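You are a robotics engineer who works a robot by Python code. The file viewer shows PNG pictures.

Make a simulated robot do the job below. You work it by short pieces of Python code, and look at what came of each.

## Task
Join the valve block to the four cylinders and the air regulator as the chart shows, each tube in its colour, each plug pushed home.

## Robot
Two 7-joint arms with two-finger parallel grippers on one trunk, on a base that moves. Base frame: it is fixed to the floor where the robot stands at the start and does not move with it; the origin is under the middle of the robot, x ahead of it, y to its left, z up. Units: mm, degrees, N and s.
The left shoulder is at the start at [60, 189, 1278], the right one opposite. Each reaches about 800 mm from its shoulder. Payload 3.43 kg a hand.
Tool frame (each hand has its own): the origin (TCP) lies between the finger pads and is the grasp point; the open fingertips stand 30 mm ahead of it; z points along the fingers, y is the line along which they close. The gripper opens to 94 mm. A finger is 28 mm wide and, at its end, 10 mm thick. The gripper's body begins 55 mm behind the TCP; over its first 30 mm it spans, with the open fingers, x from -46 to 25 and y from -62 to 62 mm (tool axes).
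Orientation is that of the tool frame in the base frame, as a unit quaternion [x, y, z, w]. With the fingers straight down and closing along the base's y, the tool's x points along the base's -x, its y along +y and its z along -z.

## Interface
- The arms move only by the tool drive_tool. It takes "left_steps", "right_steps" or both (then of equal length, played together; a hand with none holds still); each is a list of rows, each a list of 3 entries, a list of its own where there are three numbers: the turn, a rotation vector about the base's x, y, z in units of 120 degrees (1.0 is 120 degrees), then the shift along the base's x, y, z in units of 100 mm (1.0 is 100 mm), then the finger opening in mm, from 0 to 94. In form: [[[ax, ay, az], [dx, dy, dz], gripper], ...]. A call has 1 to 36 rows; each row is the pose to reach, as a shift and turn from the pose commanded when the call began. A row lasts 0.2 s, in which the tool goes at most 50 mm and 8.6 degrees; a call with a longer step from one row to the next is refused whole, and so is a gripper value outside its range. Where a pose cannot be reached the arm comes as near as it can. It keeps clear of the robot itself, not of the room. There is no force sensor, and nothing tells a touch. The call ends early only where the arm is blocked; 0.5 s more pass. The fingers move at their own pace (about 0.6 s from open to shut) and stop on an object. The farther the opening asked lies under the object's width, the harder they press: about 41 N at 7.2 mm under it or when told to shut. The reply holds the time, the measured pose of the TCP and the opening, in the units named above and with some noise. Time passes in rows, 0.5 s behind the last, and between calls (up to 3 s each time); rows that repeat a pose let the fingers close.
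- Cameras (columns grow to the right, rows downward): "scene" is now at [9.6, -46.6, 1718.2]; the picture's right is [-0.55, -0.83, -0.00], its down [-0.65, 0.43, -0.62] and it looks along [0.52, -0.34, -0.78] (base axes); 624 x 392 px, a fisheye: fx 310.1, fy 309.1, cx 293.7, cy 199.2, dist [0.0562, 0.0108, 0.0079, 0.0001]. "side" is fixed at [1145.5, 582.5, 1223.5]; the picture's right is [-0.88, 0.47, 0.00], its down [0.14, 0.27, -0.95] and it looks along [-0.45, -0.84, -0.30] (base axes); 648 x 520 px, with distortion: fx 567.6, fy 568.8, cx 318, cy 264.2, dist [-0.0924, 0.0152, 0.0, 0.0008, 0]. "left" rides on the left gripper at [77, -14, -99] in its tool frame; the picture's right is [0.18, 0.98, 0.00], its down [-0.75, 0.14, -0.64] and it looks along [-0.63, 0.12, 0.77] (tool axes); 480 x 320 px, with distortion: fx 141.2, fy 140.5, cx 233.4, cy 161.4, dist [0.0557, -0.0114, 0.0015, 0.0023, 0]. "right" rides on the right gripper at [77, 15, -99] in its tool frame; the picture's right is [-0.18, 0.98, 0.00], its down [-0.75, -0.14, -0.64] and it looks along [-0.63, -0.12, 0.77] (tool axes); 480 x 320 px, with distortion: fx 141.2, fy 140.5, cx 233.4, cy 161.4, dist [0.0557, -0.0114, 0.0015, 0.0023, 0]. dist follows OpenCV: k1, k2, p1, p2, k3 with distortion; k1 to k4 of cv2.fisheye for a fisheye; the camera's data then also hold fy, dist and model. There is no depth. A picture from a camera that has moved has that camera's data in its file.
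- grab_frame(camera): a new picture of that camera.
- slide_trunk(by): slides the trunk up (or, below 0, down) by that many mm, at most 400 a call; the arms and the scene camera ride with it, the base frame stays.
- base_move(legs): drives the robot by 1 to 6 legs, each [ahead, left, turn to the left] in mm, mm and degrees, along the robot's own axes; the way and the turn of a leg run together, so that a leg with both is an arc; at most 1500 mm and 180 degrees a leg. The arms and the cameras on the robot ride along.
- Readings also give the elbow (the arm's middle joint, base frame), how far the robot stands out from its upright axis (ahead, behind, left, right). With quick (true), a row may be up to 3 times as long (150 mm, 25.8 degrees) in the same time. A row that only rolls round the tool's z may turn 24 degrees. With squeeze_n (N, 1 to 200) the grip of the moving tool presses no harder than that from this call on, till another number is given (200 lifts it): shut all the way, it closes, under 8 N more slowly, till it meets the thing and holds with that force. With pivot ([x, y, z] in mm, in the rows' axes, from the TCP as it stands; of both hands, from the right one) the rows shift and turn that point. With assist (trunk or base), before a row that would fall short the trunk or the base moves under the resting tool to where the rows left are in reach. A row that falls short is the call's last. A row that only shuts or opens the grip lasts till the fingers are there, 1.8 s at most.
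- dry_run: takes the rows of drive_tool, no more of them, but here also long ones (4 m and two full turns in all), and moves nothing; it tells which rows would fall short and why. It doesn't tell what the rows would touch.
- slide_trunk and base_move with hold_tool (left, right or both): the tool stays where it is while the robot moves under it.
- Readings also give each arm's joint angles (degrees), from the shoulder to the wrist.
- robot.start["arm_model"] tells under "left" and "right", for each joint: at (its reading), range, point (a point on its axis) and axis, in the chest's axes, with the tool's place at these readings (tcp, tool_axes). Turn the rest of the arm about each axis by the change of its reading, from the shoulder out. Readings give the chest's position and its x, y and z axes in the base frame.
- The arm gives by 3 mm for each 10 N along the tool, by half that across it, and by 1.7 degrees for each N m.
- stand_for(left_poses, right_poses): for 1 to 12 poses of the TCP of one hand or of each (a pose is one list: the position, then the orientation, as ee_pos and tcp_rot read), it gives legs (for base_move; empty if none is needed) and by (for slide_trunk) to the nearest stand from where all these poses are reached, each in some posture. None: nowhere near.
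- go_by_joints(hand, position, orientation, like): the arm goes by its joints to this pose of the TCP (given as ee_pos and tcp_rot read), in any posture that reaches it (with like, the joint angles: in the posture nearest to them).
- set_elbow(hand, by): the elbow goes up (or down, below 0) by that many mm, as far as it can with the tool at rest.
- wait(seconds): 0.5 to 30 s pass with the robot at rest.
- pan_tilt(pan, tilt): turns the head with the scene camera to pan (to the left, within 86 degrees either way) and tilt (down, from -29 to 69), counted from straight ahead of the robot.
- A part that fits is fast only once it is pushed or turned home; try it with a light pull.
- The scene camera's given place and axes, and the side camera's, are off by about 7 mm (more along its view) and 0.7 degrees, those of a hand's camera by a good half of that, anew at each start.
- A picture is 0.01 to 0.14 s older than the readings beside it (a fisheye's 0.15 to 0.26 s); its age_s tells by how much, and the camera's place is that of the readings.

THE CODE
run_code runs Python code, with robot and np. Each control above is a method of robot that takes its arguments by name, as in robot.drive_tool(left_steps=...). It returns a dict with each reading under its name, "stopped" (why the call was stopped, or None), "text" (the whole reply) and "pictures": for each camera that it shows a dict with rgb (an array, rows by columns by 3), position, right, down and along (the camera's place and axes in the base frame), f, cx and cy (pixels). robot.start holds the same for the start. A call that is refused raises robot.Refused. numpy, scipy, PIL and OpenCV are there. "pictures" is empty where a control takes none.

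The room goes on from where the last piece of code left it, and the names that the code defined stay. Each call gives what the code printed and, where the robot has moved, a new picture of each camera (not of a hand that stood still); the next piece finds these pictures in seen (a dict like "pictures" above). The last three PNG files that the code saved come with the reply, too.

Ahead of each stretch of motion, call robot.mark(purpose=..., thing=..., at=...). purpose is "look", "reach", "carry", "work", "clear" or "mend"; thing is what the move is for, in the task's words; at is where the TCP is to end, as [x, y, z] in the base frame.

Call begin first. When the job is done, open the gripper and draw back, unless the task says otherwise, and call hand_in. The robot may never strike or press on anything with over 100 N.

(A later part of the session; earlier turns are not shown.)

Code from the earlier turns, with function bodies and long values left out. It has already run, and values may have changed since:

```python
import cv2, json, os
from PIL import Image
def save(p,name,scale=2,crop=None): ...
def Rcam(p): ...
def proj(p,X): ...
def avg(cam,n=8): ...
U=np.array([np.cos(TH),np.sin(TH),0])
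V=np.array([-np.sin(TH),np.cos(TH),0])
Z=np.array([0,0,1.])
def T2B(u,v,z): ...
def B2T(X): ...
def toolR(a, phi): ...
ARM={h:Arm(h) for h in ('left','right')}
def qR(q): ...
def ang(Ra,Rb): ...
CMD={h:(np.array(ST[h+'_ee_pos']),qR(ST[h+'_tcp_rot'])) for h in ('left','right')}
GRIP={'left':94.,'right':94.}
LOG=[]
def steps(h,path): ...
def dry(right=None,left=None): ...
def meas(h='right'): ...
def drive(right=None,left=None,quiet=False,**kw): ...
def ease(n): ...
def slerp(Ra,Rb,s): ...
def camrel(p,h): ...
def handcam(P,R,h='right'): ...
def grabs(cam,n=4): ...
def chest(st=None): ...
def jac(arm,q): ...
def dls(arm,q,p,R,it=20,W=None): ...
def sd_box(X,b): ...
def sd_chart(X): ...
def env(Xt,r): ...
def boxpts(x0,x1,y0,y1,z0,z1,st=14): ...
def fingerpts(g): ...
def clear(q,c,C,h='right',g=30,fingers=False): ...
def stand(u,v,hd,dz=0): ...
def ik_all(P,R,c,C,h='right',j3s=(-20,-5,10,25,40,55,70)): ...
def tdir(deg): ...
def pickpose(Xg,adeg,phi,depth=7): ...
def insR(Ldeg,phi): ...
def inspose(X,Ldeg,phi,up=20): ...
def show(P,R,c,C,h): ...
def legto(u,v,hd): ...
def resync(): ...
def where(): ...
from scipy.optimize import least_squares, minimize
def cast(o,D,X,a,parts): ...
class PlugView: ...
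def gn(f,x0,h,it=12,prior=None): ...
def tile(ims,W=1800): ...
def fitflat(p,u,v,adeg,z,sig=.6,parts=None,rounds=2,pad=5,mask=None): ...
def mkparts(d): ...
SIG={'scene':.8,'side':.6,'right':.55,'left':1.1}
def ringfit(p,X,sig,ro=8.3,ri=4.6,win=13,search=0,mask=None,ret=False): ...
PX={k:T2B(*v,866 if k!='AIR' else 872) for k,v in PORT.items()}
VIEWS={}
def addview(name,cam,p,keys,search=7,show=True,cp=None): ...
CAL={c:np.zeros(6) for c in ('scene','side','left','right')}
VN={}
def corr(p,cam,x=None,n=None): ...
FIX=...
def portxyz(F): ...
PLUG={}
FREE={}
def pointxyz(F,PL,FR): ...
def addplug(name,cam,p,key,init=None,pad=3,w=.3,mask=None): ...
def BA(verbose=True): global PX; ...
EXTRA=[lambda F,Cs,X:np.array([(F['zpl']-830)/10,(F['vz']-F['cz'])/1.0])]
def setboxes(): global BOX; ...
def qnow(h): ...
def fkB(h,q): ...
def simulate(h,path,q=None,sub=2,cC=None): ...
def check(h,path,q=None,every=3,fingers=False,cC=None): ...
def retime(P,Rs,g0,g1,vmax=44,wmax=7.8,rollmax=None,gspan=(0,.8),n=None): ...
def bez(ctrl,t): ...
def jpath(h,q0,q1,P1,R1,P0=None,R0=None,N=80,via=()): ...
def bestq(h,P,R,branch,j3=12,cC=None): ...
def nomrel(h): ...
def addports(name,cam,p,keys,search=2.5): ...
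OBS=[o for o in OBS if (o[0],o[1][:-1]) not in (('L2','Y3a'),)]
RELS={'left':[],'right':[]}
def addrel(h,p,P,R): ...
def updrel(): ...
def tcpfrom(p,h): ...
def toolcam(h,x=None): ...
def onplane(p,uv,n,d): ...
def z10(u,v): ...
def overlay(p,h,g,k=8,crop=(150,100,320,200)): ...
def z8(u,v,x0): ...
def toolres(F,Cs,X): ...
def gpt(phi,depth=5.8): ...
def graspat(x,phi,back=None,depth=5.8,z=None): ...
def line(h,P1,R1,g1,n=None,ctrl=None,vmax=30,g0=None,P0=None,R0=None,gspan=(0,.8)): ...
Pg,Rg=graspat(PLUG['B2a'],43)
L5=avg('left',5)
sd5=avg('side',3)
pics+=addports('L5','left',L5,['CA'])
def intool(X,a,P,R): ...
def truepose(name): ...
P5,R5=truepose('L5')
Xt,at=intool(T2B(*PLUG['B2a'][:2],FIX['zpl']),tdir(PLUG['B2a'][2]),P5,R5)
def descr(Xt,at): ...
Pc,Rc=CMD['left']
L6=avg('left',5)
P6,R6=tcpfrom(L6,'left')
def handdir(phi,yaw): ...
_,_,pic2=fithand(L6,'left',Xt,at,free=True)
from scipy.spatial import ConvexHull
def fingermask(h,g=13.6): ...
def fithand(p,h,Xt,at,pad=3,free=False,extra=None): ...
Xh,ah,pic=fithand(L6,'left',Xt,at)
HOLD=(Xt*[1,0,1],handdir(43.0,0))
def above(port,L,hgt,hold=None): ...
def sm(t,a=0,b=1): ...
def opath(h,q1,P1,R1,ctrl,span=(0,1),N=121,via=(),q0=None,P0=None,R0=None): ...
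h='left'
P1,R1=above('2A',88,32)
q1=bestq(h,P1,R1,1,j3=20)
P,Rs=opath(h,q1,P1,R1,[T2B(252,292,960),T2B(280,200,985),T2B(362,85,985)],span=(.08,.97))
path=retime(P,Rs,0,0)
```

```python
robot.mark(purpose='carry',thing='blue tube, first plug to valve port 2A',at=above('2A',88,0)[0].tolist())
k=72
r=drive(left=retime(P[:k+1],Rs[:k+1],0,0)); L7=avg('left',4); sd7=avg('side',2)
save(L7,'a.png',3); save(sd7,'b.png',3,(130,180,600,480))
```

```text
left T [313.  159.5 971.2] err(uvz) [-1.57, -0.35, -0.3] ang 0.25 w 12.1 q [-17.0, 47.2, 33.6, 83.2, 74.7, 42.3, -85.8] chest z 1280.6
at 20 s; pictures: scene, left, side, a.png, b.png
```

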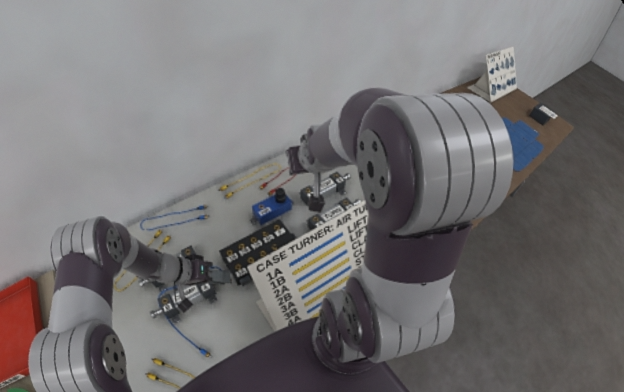

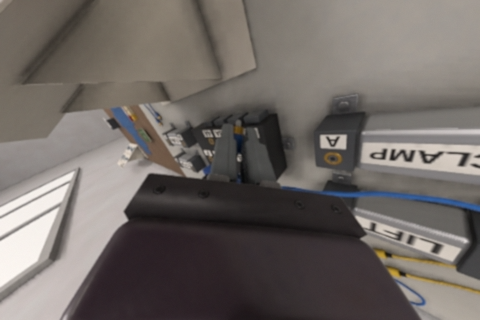

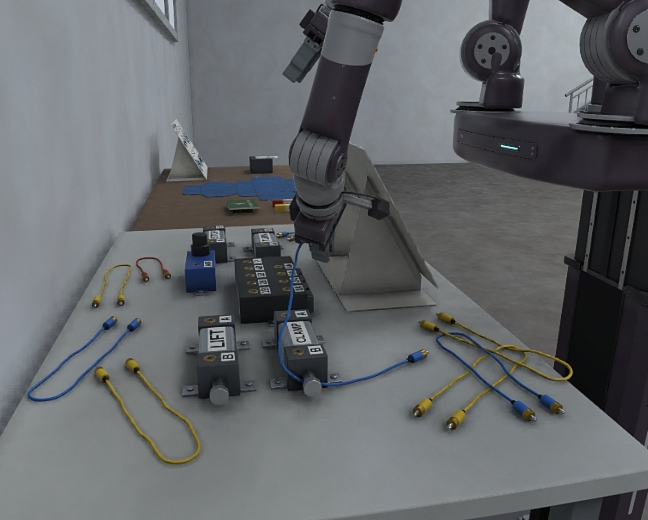

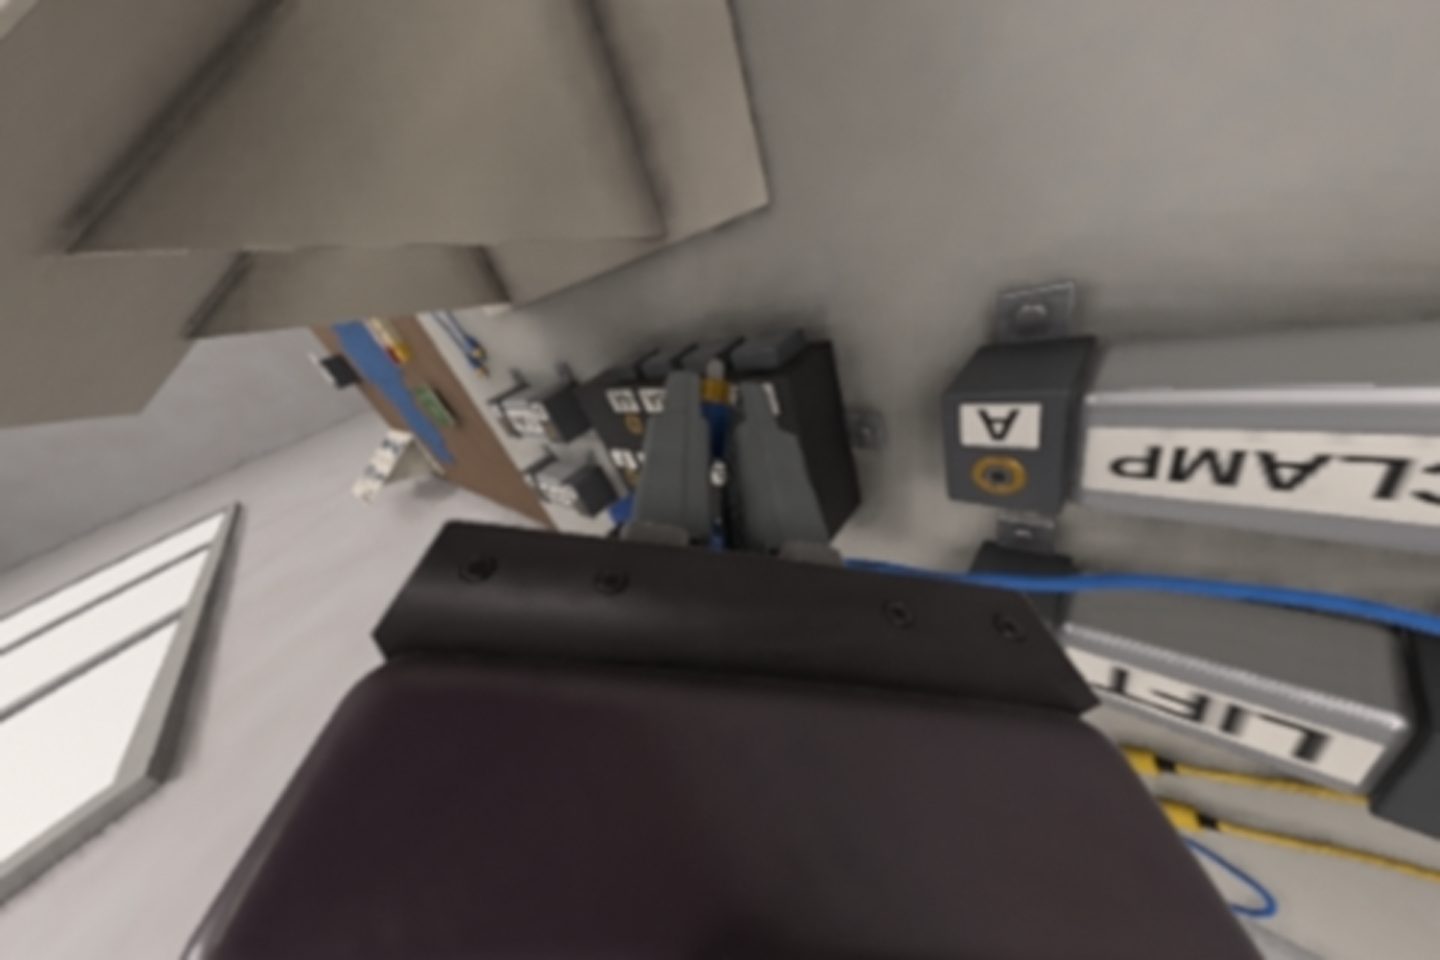

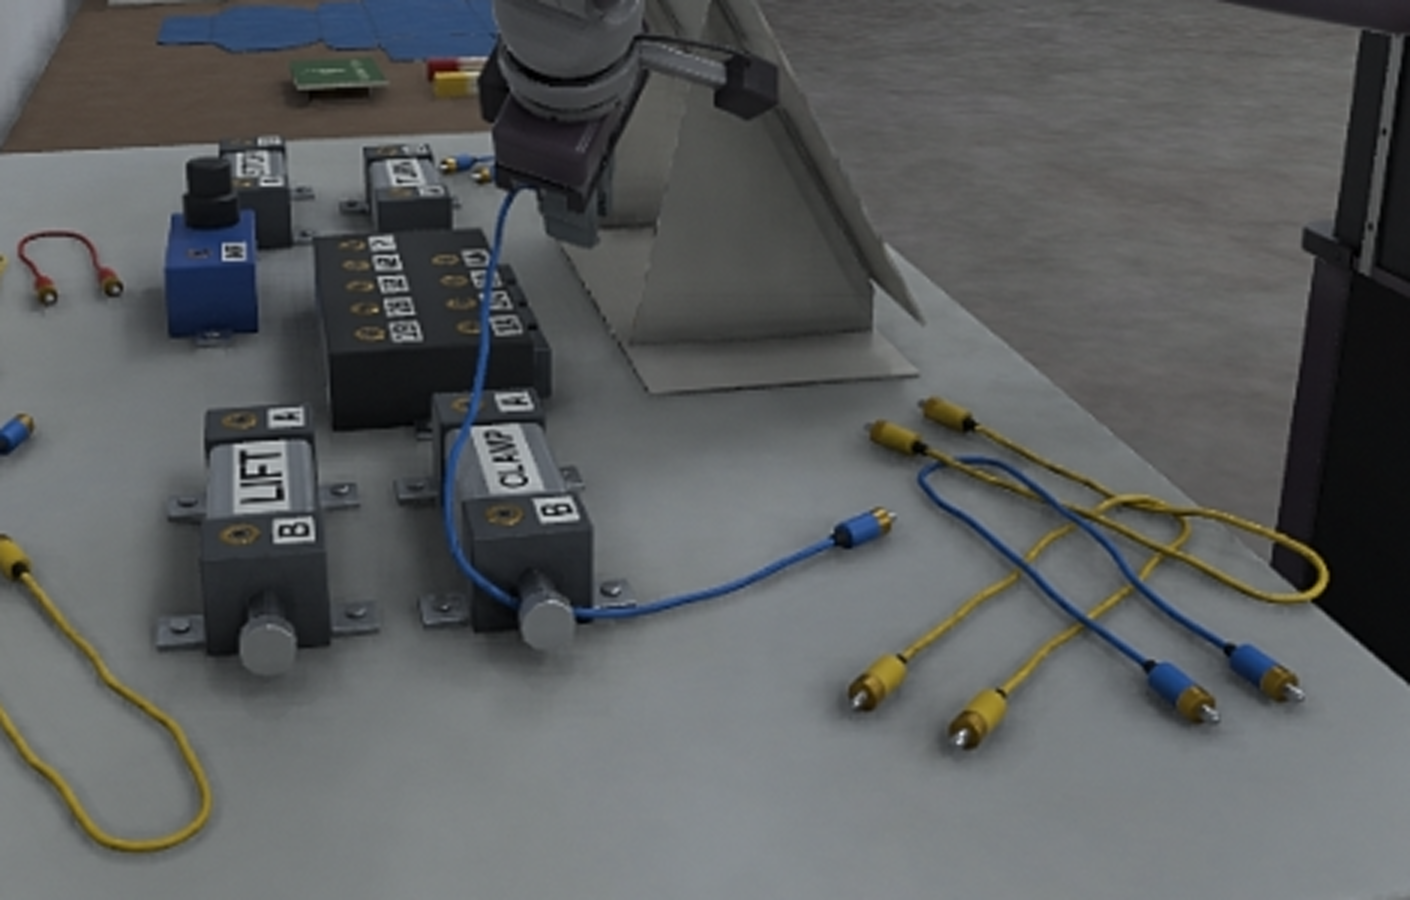

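```python
pics=addports('L7','left',L7,['CA']); 
X7,a7,pic=fithand(L7,'left',*HOLD); pics.append(pic)
h='left'; P1,R1=above('CA',88,30); q1=bestq(h,P1,R1,1,j3=30); print(q1,B2T(P1))
P,Rs=opath(h,q1,P1,R1,[T2B(375,220,972)],span=(0,.95))
path=retime(P,Rs,0,0); Q=check(h,path,every=2,fingers=True); t=dry(left=path)['text']; print(t)
if t.startswith('every'):
    robot.mark(purpose='carry',thing='blue tube, first plug to CLAMP A',at=above('CA',88,0)[0].tolist())
    r=drive(left=path); L8=avg('left',6); sd8=avg('side',3)
    pics+=addports('L8','left',L8,['CA']); X8,a8,pic=fithand(L8,'left',*HOLD); pics.append(pic)
    save(L8,'b.png',8,(140,50,340,190)); save(sd8,'c.png',3,(130,180,600,480))
Image.fromarray(tile(pics)).save('a.png')
```

```text
L7 CA [379.3 207.4] amp 73 rel 0.08; in hand face [4.9, 0.59, 42.04] phi 43.0 yaw 0.0 depth 5.4 foot s -21.5 front corner s -2.8 x [0.15, 0.59] e 4.0
[  -4.7   60.1   28.    73.9   73.9   45.2 -154.3] [382.5 229.6 934.4]
0 [322. 168. 971.] [-16  49  33  81  73  43 -87] e 0.000 clr 82 Ccyl
2 [343. 189. 969.] [-12  50  34  78  70  45 -99] e 0.000 clr 67 Ccyl
4 [357. 203. 965.] [  -9   50   35   74   69   45 -113] e 0.000 clr 61 Ccyl
6 [368. 214. 958.] [  -7   51   38   71   70   46 -127] e 0.000 clr 55 Ccyl
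8 [377. 223. 949.] [  -6   52   40   67   70   46 -142] e 0.000 clr 46 Ccyl
10 [382. 230. 934.] [  -5   54   41   63   71   46 -150] e 0.000 clr 33 Ccyl
rows 11 min clr 33 Ccyl at 10 max e 0.000 max dq [2. 1. 1. 2. 2. 1. 7.] steps 16.0 6.7
every row is in reach
left T [380.9 231.  934.1] err(uvz) [-1.53, 1.32, -0.32] ang 0.40 w 12.1 q [-4.6, 53.2, 42.6, 63.0, 70.9, 45.9, -149.8] chest z 1280.6
L8 CA [380.2 207.1] amp 65 rel 0.10; in hand face [4.84, -1.14, 41.98] phi 43.0 yaw 0.0 depth 5.4 foot s -21.4 front corner s -2.7 x [0.07, -1.14] e 4.0
at 23 s; pictures: scene, left, side, b.png, c.png, a.png
```

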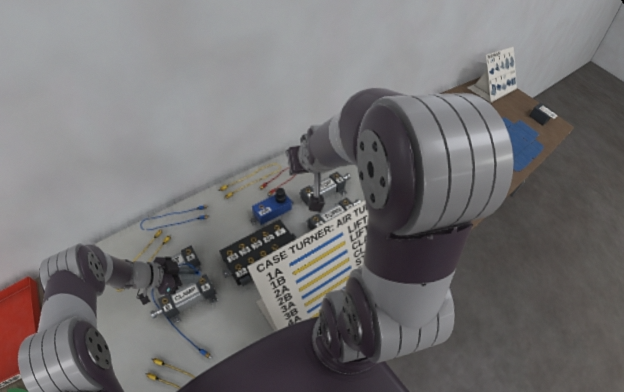

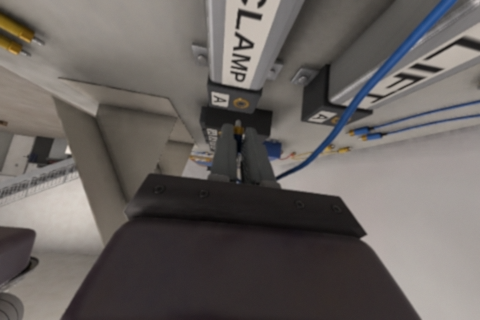

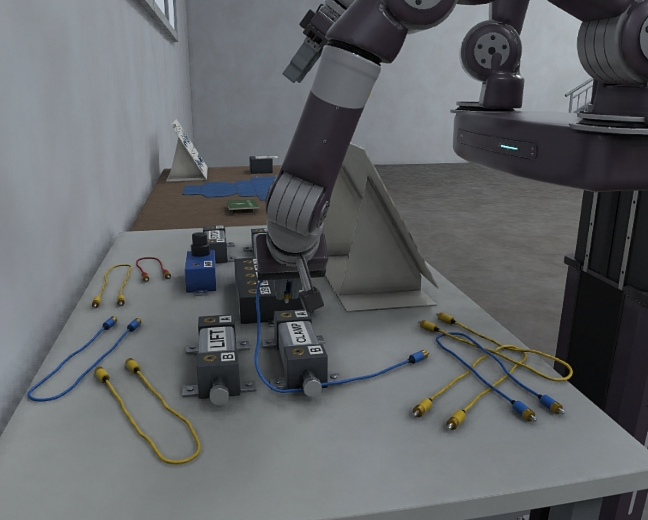

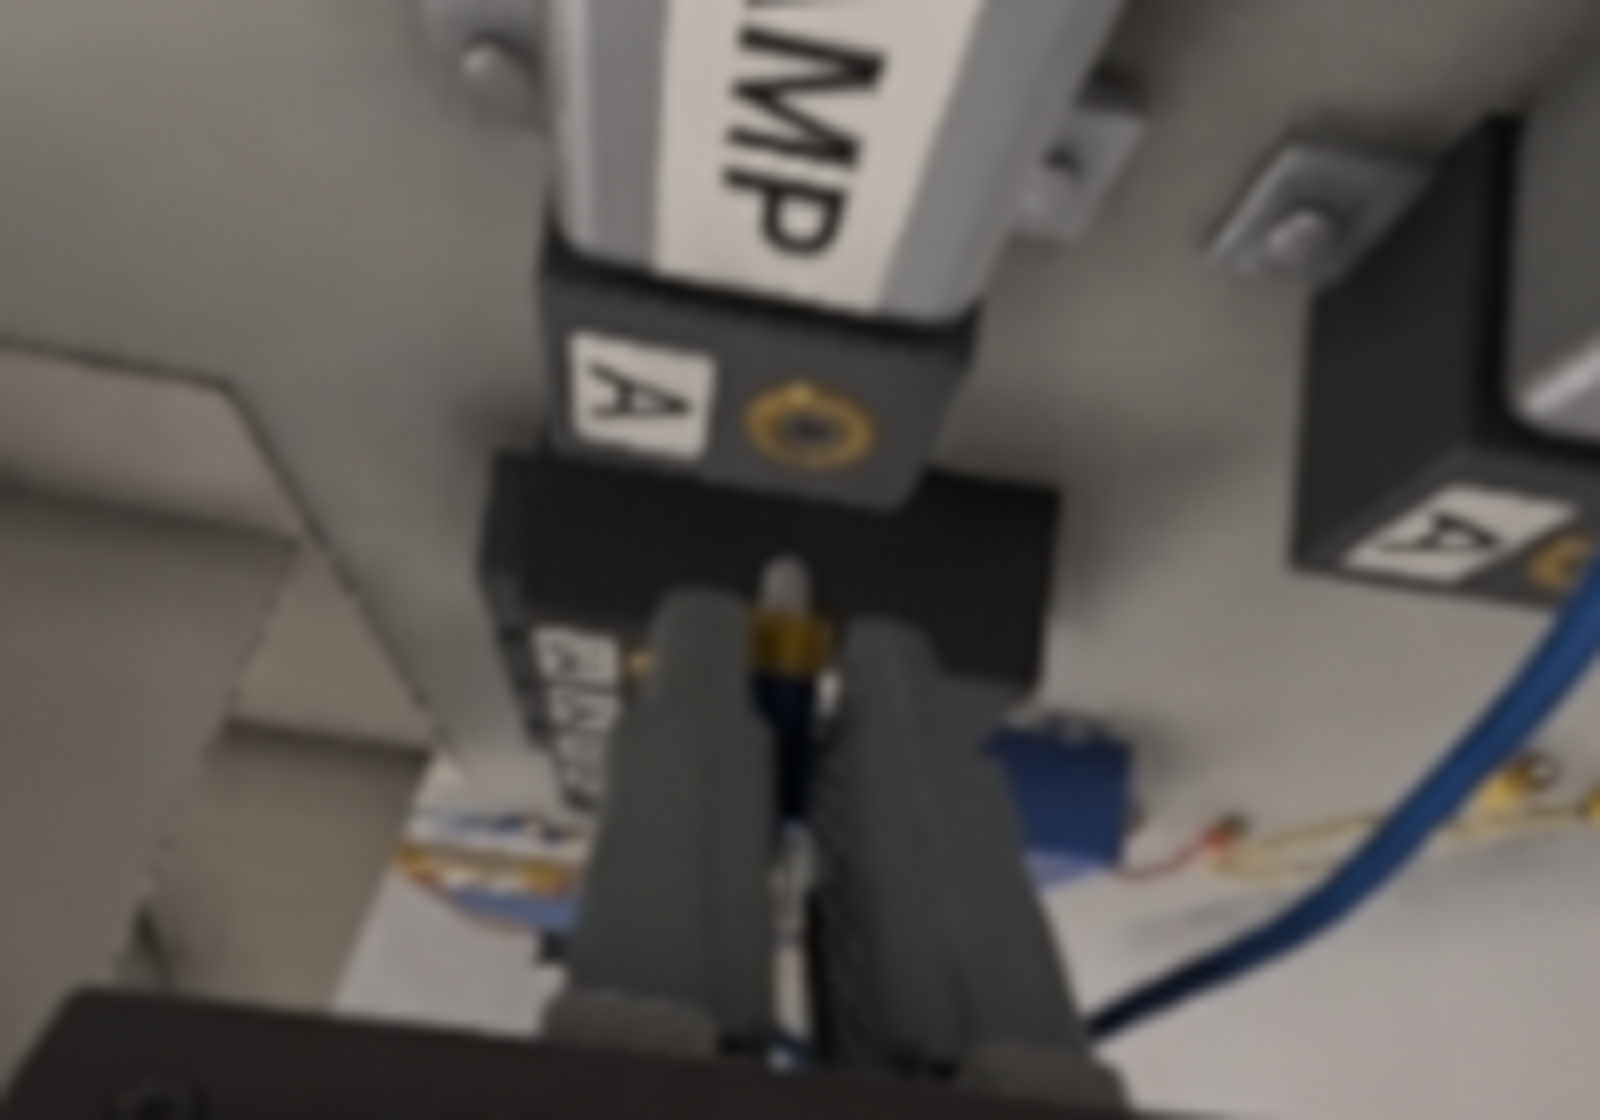

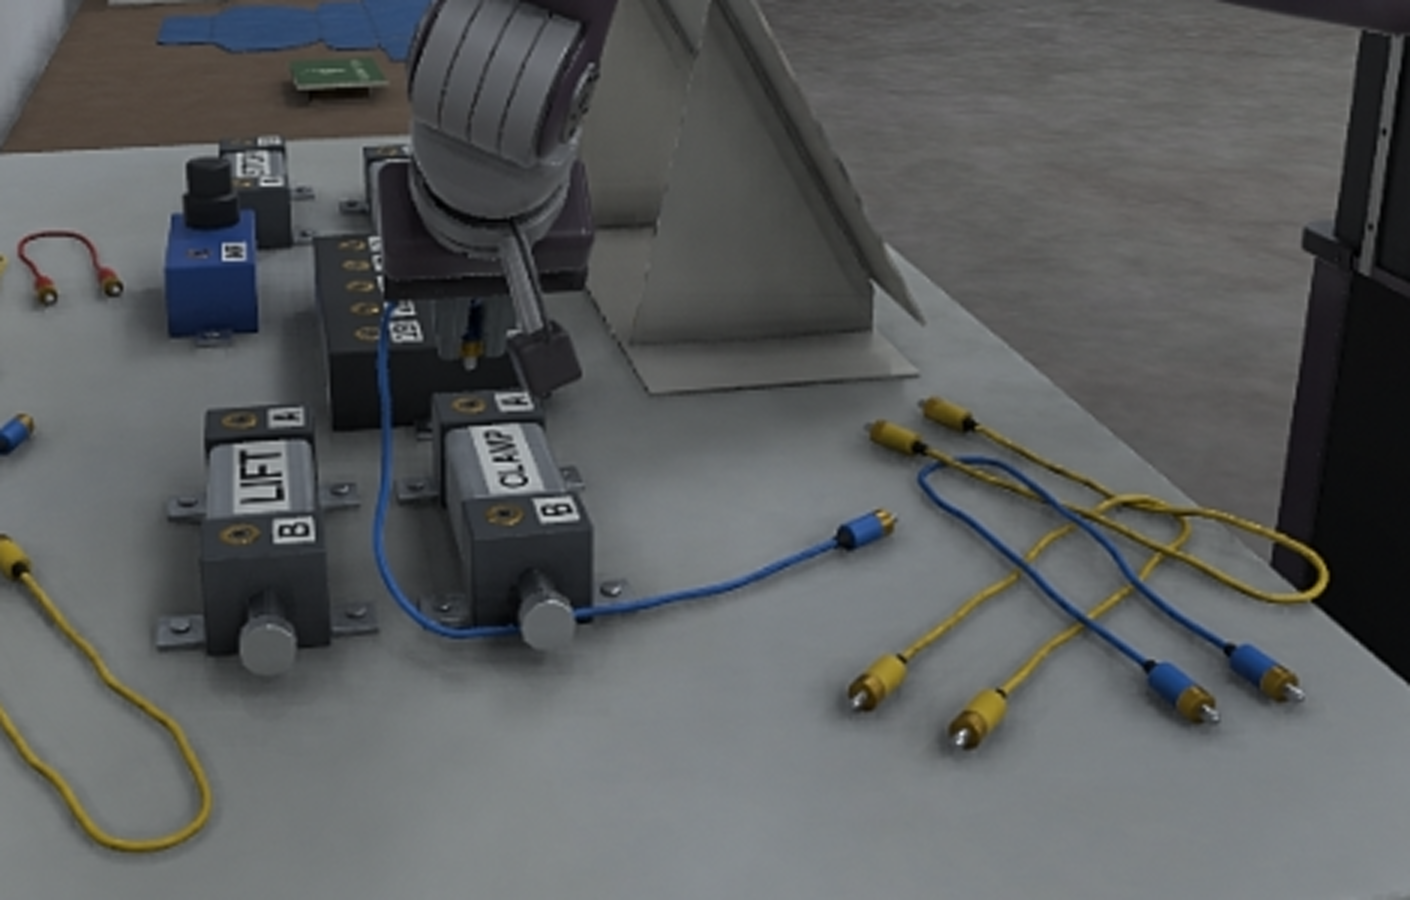

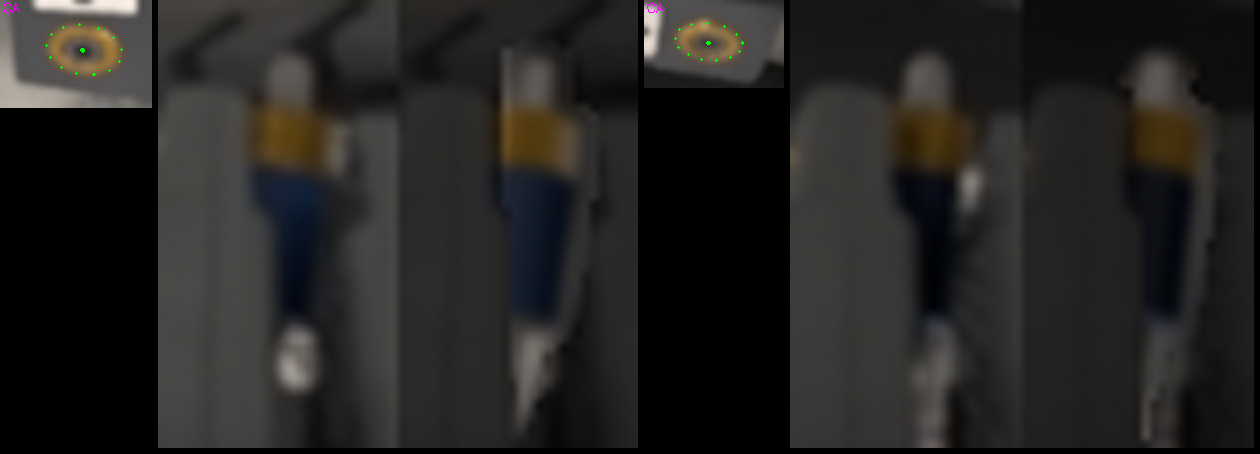

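```python
SP=BA(); print({k:np.round(v,2).tolist() for k,v in VN.items()})
for nm,l in (('L7',LOG[-2]),('L8',LOG[-1])):
    p=VIEWS[nm][1]; addrel('left',p,np.array(l['left_ee_pos']),qR(l['left_tcp_rot'])); print(nm,RELS['left'][-1][0], 'cam-derived',B2T(tcpfrom(p,'left')[0]),'reading',B2T(l['left_ee_pos']))
    c_,C_=chest(l); pp=ARM['left'].fk(l['left_joint angles'])[0]; print('  fk',B2T(c_+C_@pp))
print('cmd',B2T(CMD['left'][0]))
tc=toolcam('left'); Xt,at=HOLD
print('pin pred',proj(tc,[Xt,Xt+at*4,Xt+at*8]))
P8,R8=tcpfrom(L8,'left'); X=P8+R8@Xt; a=R8@at; print('face',B2T(X),B2T(PX['CA']),a.round(3).tolist())
cs=corr(sd8,'side'); q=proj(cs,[X,X+8*a,X-8*a,PX['CA']]); print(q)
k=16; x0,y0=270,280; im=cv2.resize(sd8['rgb'][y0:y0+45,x0:x0+40],None,fx=k,fy=k,interpolation=cv2.INTER_CUBIC); im=np.clip(im*1.6,0,255).astype(np.uint8)
for t in (q-[x0,y0]+.5)*k-.5: cv2.drawMarker(im,(int(t[0]),int(t[1])),(255,0,0),cv2.MARKER_CROSS,8,1)
x0,y0=218,92; im2=cv2.resize(L8['rgb'][y0:y0+45,x0:x0+40],None,fx=k,fy=k,interpolation=cv2.INTER_CUBIC); im2=np.clip(im2*1.6,0,255).astype(np.uint8)
q=np.vstack([proj(tc,[Xt,Xt+at*8,Xt+at*30]),proj(corr(L8,'left'),PX['CA'])])
for t in (q-[x0,y0]+.5)*k-.5: cv2.drawMarker(im2,(int(t[0]),int(t[1])),(255,0,0),cv2.MARKER_CROSS,8,1)
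Image.fromarray(tile([im,im2])).save('a.png')
```

```text
vu 393.67(0.49) vv -0.41(0.77) vz 870.04(0.59) yaw -0.46(0.11) sv 44.21(0.21) su 59.67(0.31) cl 129.86(0.38) cz 869.68(0.53) Lu 501.46(0.52) Lv 268.93(0.61) Cu 381.31(0.35) Cv 270.22(0.48) Su 497.26(1.06) Sv -332.18(1.30) Tu 377.92(0.78) Tv -280.82(1.20) Au 525.69(4.03) Av -90.16(1.35) Az 871.44(5.34) zpl 826.09(0.55) dg 0.79(0.17) tz 29.86(0.44) fw 13.58(0.14) sx 24.17(0.63) sz -63.76(0.64) sy1 21.59(0.31) sy2 39.52(0.50)
scene [-1.8, -1.65, -11.16, -0.12, -0.04, 0.33] [2.95, 3.19, 1.62, 0.17, 0.16, 0.11]
side [0.31, 2.78, 1.61, -0.01, -0.31, 0.01] [1.5, 0.87, 1.18, 0.05, 0.09, 0.08]
left [-4.42, 2.31, -0.18, -0.05, 0.14, 0.3] [0.25, 0.34, 0.5, 0.09, 0.08, 0.07]
right [-0.65, 2.14, 3.84, 0.21, 0.02, 0.28] [0.23, 0.36, 0.57, 0.1, 0.08, 0.09]
rms {'sd': 0.1, 'sc2': 0.13, 'R2': 0.14, 'R1': 0.1, 'sc1': 0.14, 'L0': 0.08, 'R0': 0.1, 'L3': 0.09, 'L4': 0.07, 'L2': 0.09, 'L5': 0.08, 'L7': 0.21, 'L8': 0.07}
bad []
{'sc2': [0.0, -0.03, -0.03, 0.01, 0.0, 0.03], 'R2': [-0.03, -0.13, -0.15, 0.08, -0.03, 0.01], 'R1': [0.02, 0.07, 0.05, -0.05, -0.03, 0.03], 'sc1': [-0.01, 0.02, 0.0, -0.01, -0.0, -0.02], 'L0': [0.07, -0.02, -0.0, 0.01, 0.04, -0.0], 'R0': [0.07, 0.02, -0.07, -0.01, 0.06, 0.01], 'L3': [0.32, 0.12, 0.34, -0.1, 0.11, 0.06], 'L4': [0.23, -0.02, -0.16, 0.0, 0.09, -0.06], 'L2': [-0.1, -0.13, -0.22, 0.1, -0.09, 0.01], 'L5': [-0.21, 0.19, 0.04, -0.02, -0.04, -0.05], 'L7': [-0.39, 0.19, 0.27, -0.03, -0.09, 0.02], 'L8': [0.15, -0.06, -0.03, 0.01, 0.02, 0.01]}
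L7 [  78.6  -13.6 -100.9] cam-derived [312.6 161.9 971.6] reading [313.  159.5 971.2]
  fk [312.4 160.5 973.7]
L8 [ 77.3 -14.  -98.5] cam-derived [381.3 230.6 933.3] reading [380.9 231.  934.1]
  fk [380.8 231.  935.4]
cmd [382.5 229.6 934.4]
pin pred [[237.6 128.1]
 [238.  124.7]
 [238.4 121.2]]
face [380.5 205.6 899.3] [380.8 205.3 869.7] [0.0, 0.003, -1.0]
[[285.9 297.4]
 [286.  302.1]
 [285.8 292.6]
 [286.1 314.8]]
at 23 s; pictures: a.png
```

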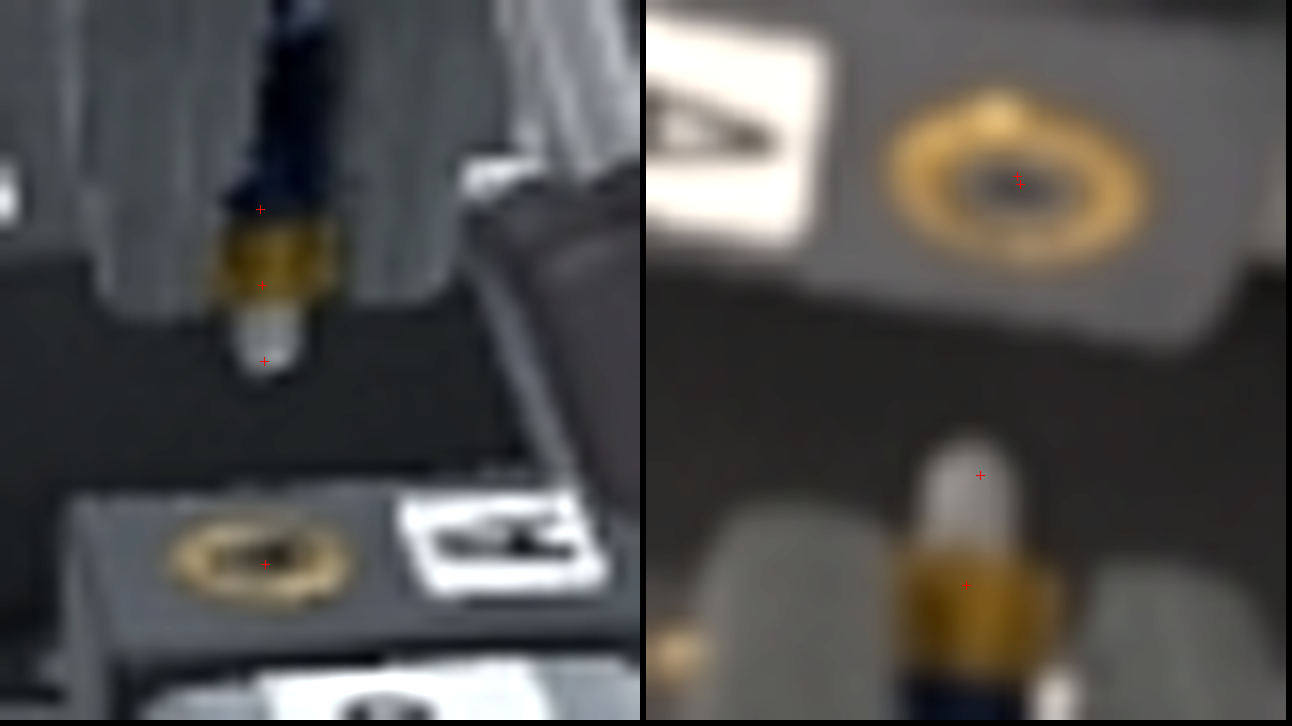

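```python
for l in LOG: print(l['time_s'],l['right_ee_pos'],l['right_tcp_rot'],l['right_elbow'],l['chest position'],l['chest axes'][2],l['robot x, y, heading'],l['right_joint angles'])
import glob
for f_ in sorted(glob.glob('pics/*_scene.json'))[-60:]:
    j=json.load(open(f_)); s=(tuple(j['position']),tuple(j['along']))
    if s!=globals().get('_last'): print(f_,s)
    _last=s
print(robot.grab_frame(camera='right')['pictures']['right']['position'])
```

```text
5.5 [387.6, -323.9, 1253.9] [0.179, 0.929, -0.063, 0.319] [79.6, -195.9, 1590.9] [0.6, 0.9, 1279.5] [-0.0001, 0.0004, 1.0] [2.1, 2.2, -0.1] [22.7, -10.9, 16.4, 131.4, 5.0, 5.3, -5.8]
11.3 [640.1, -459.1, 1254.7] [0.312, 0.893, -0.108, 0.305] [378.0, -247.9, 1587.9] [361.3, -37.1, 1279.7] [0.0011, 0.0003, 1.0] [360.4, -36.8, -16.8] [22.7, -10.9, 16.4, 131.4, 5.0, 5.3, -5.8]
13.6 [638.5, -461.4, 1254.2] [0.312, 0.893, -0.108, 0.305] [378.3, -245.9, 1592.6] [361.7, -37.9, 1280.6] [0.0012, -0.0006, 1.0] [360.4, -36.8, -16.8] [22.7, -11.0, 16.4, 131.5, 5.1, 5.3, -5.8]
15.2 [638.6, -461.4, 1254.2] [0.313, 0.893, -0.107, 0.306] [378.3, -245.9, 1592.6] [361.7, -37.9, 1280.6] [0.0012, -0.0006, 1.0] [360.4, -36.8, -16.8] [22.7, -11.0, 16.4, 131.5, 5.1, 5.3, -5.8]
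15.8 [638.6, -461.3, 1254.2] [0.313, 0.893, -0.108, 0.305] [378.3, -245.9, 1592.6] [361.8, -37.8, 1280.6] [0.0012, -0.0006, 1.0] [360.4, -36.8, -16.8] [22.7, -11.0, 16.4, 131.5, 5.1, 5.3, -5.8]
20.0 [638.5, -461.9, 1254.0] [0.313, 0.893, -0.107, 0.306] [378.1, -245.7, 1590.8] [361.6, -38.4, 1280.6] [0.0011, -0.001, 1.0] [360.4, -36.8, -16.8] [22.7, -11.5, 17.2, 131.0, 4.9, 5.5, -5.7]
22.7 [638.6, -461.5, 1254.1] [0.313, 0.893, -0.107, 0.306] [378.1, -245.7, 1590.8] [361.8, -38.1, 1280.6] [0.0012, -0.0008, 1.0] [360.4, -36.8, -16.8] [22.7, -11.6, 17.2, 131.0, 5.0, 5.5, -5.7]
pics/000_scene.json ((9.6, -46.6, 1718.2), (0.518, -0.3436, -0.7833))
pics/051_scene.json ((7.2, -43.8, 1720.4), (0.5191, -0.3449, -0.782))
pics/072_scene.json ((355.5, -81.0, 1720.4), (0.3964, -0.4803, -0.7824))
pics/112_scene.json ((356.2, -82.4, 1720.4), (0.3961, -0.4796, -0.783))
pics/124_scene.json ((356.2, -82.4, 1720.3), (0.3961, -0.4796, -0.783))
pics/131_scene.json ((356.3, -82.4, 1720.3), (0.3961, -0.4797, -0.783))
pics/141_scene.json ((356.0, -83.1, 1720.3), (0.3962, -0.4793, -0.7831))
pics/153_scene.json ((356.3, -82.8, 1720.3), (0.3961, -0.4795, -0.7831))
[ 554.  -372.5 1286.4]
at 23 s; pictures: none, as the robot has not moved
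```

```python
import inspect
src_BA=None
VNS=np.array([.55,.55,.55,.09,.09,.09])
def BA(verbose=True):
    global PX
    fk=list(FIX); pk=list(PLUG); rk=list(FREE); vk=[v for v in VIEWS if VIEWS[v][0]!='side' and any(o[0]==v for o in OBS)]; ck=list(CAL)
    x0=np.concatenate([[FIX[k] for k in fk]]+[CAL[c] for c in ck]+[PLUG[k] for k in pk]+[FREE[k] for k in rk]+[VN.get(v,np.zeros(6)) for v in vk])
    byv={}
    for o in OBS: byv.setdefault(o[0],[]).append(o)
    base={v:(np.array(VIEWS[v][1]['position'],float),Rcam(VIEWS[v][1]),np.array([o[2] for o in os_]),np.array([o[3] for o in os_])[:,None]) for v,os_ in byv.items()}
    def un(x):
        i=len(fk); F=dict(zip(fk,x[:i])); Cs={c:x[i+6*j:i+6*j+6] for j,c in enumerate(ck)}; i+=6*len(ck)
        PL={k:x[i+3*j:i+3*j+3] for j,k in enumerate(pk)}; i+=3*len(pk)
        FR={k:x[i+3*j:i+3*j+3] for j,k in enumerate(rk)}; i+=3*len(rk)
        return F,Cs,PL,FR,{v:x[i+6*j:i+6*j+6] for j,v in enumerate(vk)}
    def vres(v,Cs,Vn,X):
        cam,p=VIEWS[v]; cp=corr(p,cam,Cs[cam],Vn.get(v)); e=proj(cp,[X[o[1]] for o in byv[v]])-base[v][2]
        s=(e/base[v][3]).ravel(); return e,np.sign(s)*np.sqrt(2*4*(np.sqrt(1+s*s/4)-1))
    def f(x,det=False):
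        F,Cs,PL,FR,Vn=un(x); X=pointxyz(F,PL,FR); r=[]; D={}
        for v in byv:
            D[v],s=vres(v,Cs,Vn,X); r.append(s)
        for c in ck: r.append(Cs[c]/(np.array([5,5,8,.5,.5,.5]) if c in('scene','side') else np.array([2.7,2.7,4,.3,.3,.3])))
        for v in vk: r.append(Vn[v]/VNS)
        for fn in EXTRA: r.append(fn(F,Cs,X))
        if det: return D
        return np.concatenate(r)
    def J(x):
        r0=f(x); out=np.zeros((len(r0),len(x))); n0=len(x)-6*len(vk); eps=1e-4
        for k in range(n0):
            y=x.copy(); y[k]+=eps; out[:,k]=(f(y)-r0)/eps
        rows={}; i=0
        for v in byv: rows[v]=np.arange(i,i+2*len(byv[v])); i+=2*len(byv[v])
        i+=6*len(ck)
        for k in range(6):
            y=x.copy(); y[n0+k::6]+=eps; d=(f(y)-r0)/eps
            for j,v in enumerate(vk):
                idx=np.r_[rows[v],i+6*j+k]; out[idx,n0+6*j+k]=d[idx]
        return out
    s=least_squares(f,x0,jac=J,x_scale='jac',max_nfev=8,ftol=1e-4)
    F,Cs,PL,FR,Vn=un(s.x); FIX.update(F); CAL.update(Cs); PLUG.update(PL); FREE.update(FR); VN.update(Vn); PX=portxyz(FIX)
    sg=np.sqrt(np.diag(np.linalg.pinv(s.jac.T@s.jac))); SF,SC,SP,_,_=un(sg)
    D=f(s.x,True)
    if verbose:
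        print(' '.join('%s %.2f(%.2f)'%(k,FIX[k],SF[k]) for k in fk))
        for c in ck: print(c,np.round(CAL[c],2).tolist(),np.round(SC[c],2).tolist())
    bad=[(v,byv[v][i][1],e[i].round(1).tolist()) for v,e in D.items() for i in range(len(e)) if np.abs(e[i]).max()>2.5*byv[v][i][3]]
    if bad: print('bad',bad)
    return SP
BA()
def holdfrom(name,key,y=-0.0):
    P,R=truepose(name); Xt,at=intool(T2B(*PLUG[key][:2],FIX['zpl']),tdir(PLUG[key][2]),P,R); print('hold',descr(Xt,at))
    return np.array([Xt[0],y,Xt[2]]),handdir(np.degrees(np.arctan2(at[0],at[2])),0)
HOLD=holdfrom('L5','B2a',-0.7)
def offs(name,port):
    P,R=truepose(name); X=P+R@HOLD[0]; a=R@HOLD[1]; d=B2T(X+8*a)-B2T(PX[port]); d[2]=X[2]-PX[port][2]
    print(name,'pin-port (u,v)',d[:2].round(2).tolist(),'face height %.2f'%d[2],'tilt',np.degrees([a@U,a@V]).round(2).tolist(),'VN',VN[name].round(2).tolist()); return d
d=offs('L8','CA')
Pc,Rc=CMD['left']; P1=Pc-d[0]*U-d[1]*V+(13-d[2])*Z
r=drive(left=line('left',P1,Rc,0,n=3)); L9=avg('left',6); sd9=avg('side',3)
pics=addports('L9','left',L9,['CA'],0); BA(False); d=offs('L9','CA')
def zoomins(name,port,h,k=16):
    p=VIEWS[name][1]; tc=toolcam(h); Xt,at=HOLD; c=proj(tc,Xt+5*at)[0]; x0,y0=int(c[0]-22),int(c[1]-26)
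    im=cv2.resize(p['rgb'][y0:y0+45,x0:x0+44],None,fx=k,fy=k,interpolation=cv2.INTER_CUBIC); im=np.clip(im*1.5,0,255).astype(np.uint8)
    P,R=truepose(name); X=P+R@Xt; a=R@at; foot=X+a*(PX[port][2]-X[2])/a[2]; cp=corr(p,h,n=VN.get(name))
    for q,col in ((proj(tc,[Xt,Xt+at*6.5]),(255,0,0)),(proj(cp,foot),(0,255,255)),(proj(cp,PX[port]),(0,255,0))):
        for t in (q-[x0,y0]+.5)*k-.5: cv2.drawMarker(im,(int(t[0]),int(t[1])),col,cv2.MARKER_CROSS,8,1)
    return im
def zoomside(p,X,k=16,w=22):
    c=proj(corr(p,'side'),X)[0]; x0,y0=int(c[0]-w),int(c[1]-w-6)
    return np.clip(cv2.resize(p['rgb'][y0:y0+2*w,x0:x0+2*w],None,fx=k,fy=k,interpolation=cv2.INTER_CUBIC)*1.5,0,255).astype(np.uint8)
Image.fromarray(tile([zoomins('L9','CA','left'),zoomside(sd9,PX['CA'])]+pics)).save('a.png')
```

```text
vu 393.74(0.56) vv -0.57(0.84) vz 869.93(0.66) yaw -0.46(0.12) sv 44.22(0.21) su 59.68(0.31) cl 129.95(0.40) cz 869.55(0.62) Lu 501.60(0.60) Lv 268.83(0.66) Cu 381.45(0.43) Cv 270.09(0.52) Su 497.24(1.16) Sv -332.42(1.44) Tu 377.90(0.86) Tv -281.03(1.32) Au 525.47(4.12) Av -90.24(1.46) Az 871.56(5.45) zpl 826.06(0.64) dg 0.82(0.18) tz 29.91(0.46) fw 13.59(0.14) sx 24.21(0.65) sz -63.75(0.67) sy1 21.60(0.32) sy2 39.55(0.52)
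scene [-1.7, -1.71, -11.26, -0.13, -0.03, 0.33] [3.01, 3.21, 1.77, 0.17, 0.17, 0.12]
side [-0.0, 2.75, 1.39, -0.02, -0.29, -0.01] [1.59, 0.91, 1.34, 0.05, 0.09, 0.08]
left [-4.41, 2.25, -0.26, -0.06, 0.14, 0.29] [0.27, 0.36, 0.57, 0.09, 0.08, 0.07]
right [-0.65, 2.07, 3.8, 0.19, 0.02, 0.26] [0.25, 0.38, 0.63, 0.11, 0.09, 0.09]
hold face [4.26, 0.31, 42.72] phi 43.0 yaw 0.2 depth 4.5 foot s -21.6 front corner s -2.9
L8 pin-port (u,v) [-0.79, -0.33] face height 29.46 tilt [-0.03, 0.17] VN [0.31, -0.04, -0.03, 0.0, 0.02, 0.01]
left T [383.4 230.4 918.3] err(uvz) [0.16, 0.39, 0.34] ang 0.29 w 12.1 q [-4.6, 56.7, 42.0, 60.3, 70.9, 46.0, -149.9] chest z 1280.6
L9 CA [379.9 203.2] amp 61 rel 0.11; L9 pin-port (u,v) [0.56, -0.37] face height 13.93 tilt [-0.15, 0.22] VN [0.59, -0.23, -0.09, 0.02, 0.04, 0.01]
at 24 s; pictures: scene, left, side, a.png
```

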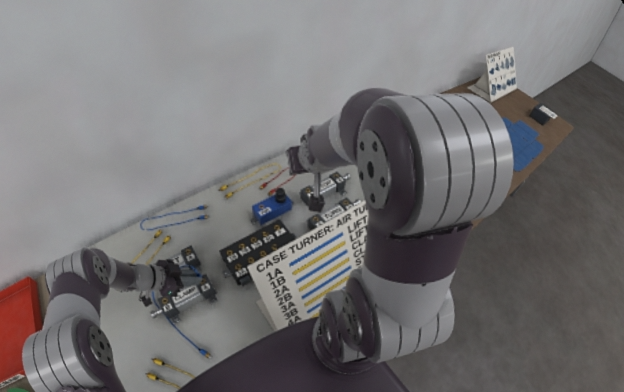

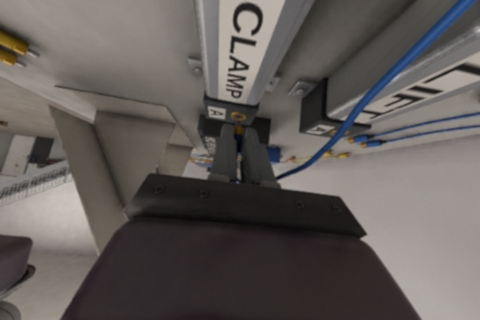

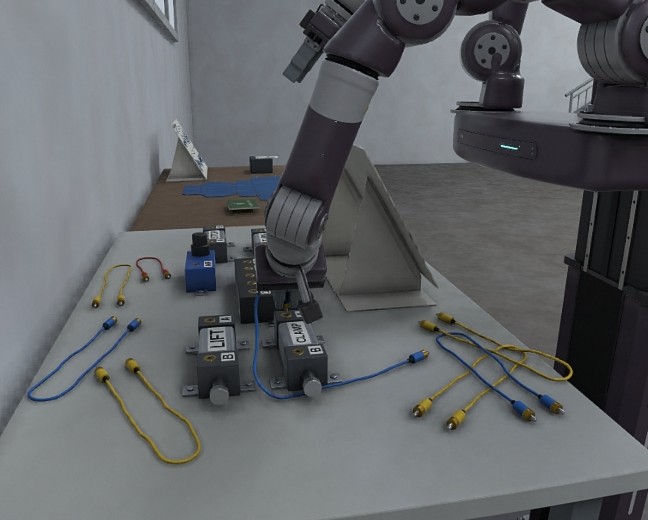

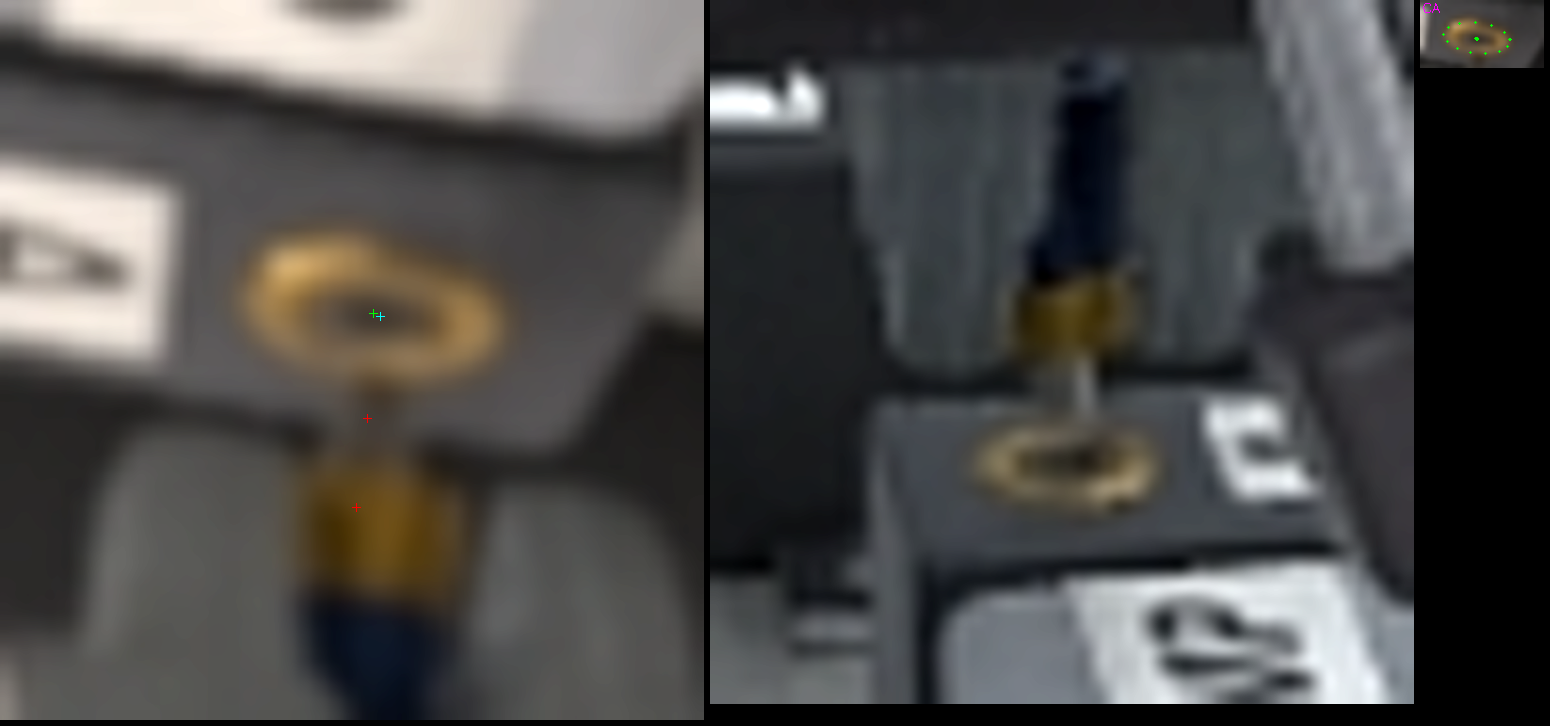

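```python
robot.mark(purpose='work',thing='push the blue plug home in CLAMP A',at=above('CA',88,0)[0].tolist())
Pc,Rc=CMD['left']; P1=Pc-.4*U+.3*V+(3-13.6)*Z
r=drive(left=line('left',P1,Rc,0,n=3)); L10=avg('left',4); sd10=avg('side',3)
def state(p,h,port,nm='tmp'):
    VIEWS[nm]=(h,p); VN[nm]=np.zeros(6); P,R=tcpfrom(p,h); print('cam-derived err',(B2T(P)-B2T(CMD[h][0])).round(2).tolist(),'ang %.2f'%ang(R,CMD[h][1])); offs(nm,port); return zoomins(nm,port,h)
im=state(L10,'left','CA'); fithand(L10,'left',*HOLD)
Image.fromarray(tile([im,zoomside(sd10,PX['CA'])])).save('a.png')
```

```text
left T [382.9 230.5 909.1] err(uvz) [0.09, 0.26, 1.74] ang 0.41 w 12.1 q [-4.4, 58.7, 41.9, 58.7, 71.4, 46.3, -150.7] chest z 1279.8
cam-derived err [-0.64, 0.54, 1.02] ang 0.46
tmp pin-port (u,v) [0.11, -0.66] face height 4.49 tilt [-0.05, -0.37] VN [0.0, 0.0, 0.0, 0.0, 0.0, 0.0]
in hand face [4.14, 0.31, 42.59] phi 43.0 yaw 0.0 depth 4.5 foot s -21.4 front corner s -2.7 x [-0.18, 0.31] e 2.8
at 25 s; pictures: scene, left, side, a.png
```

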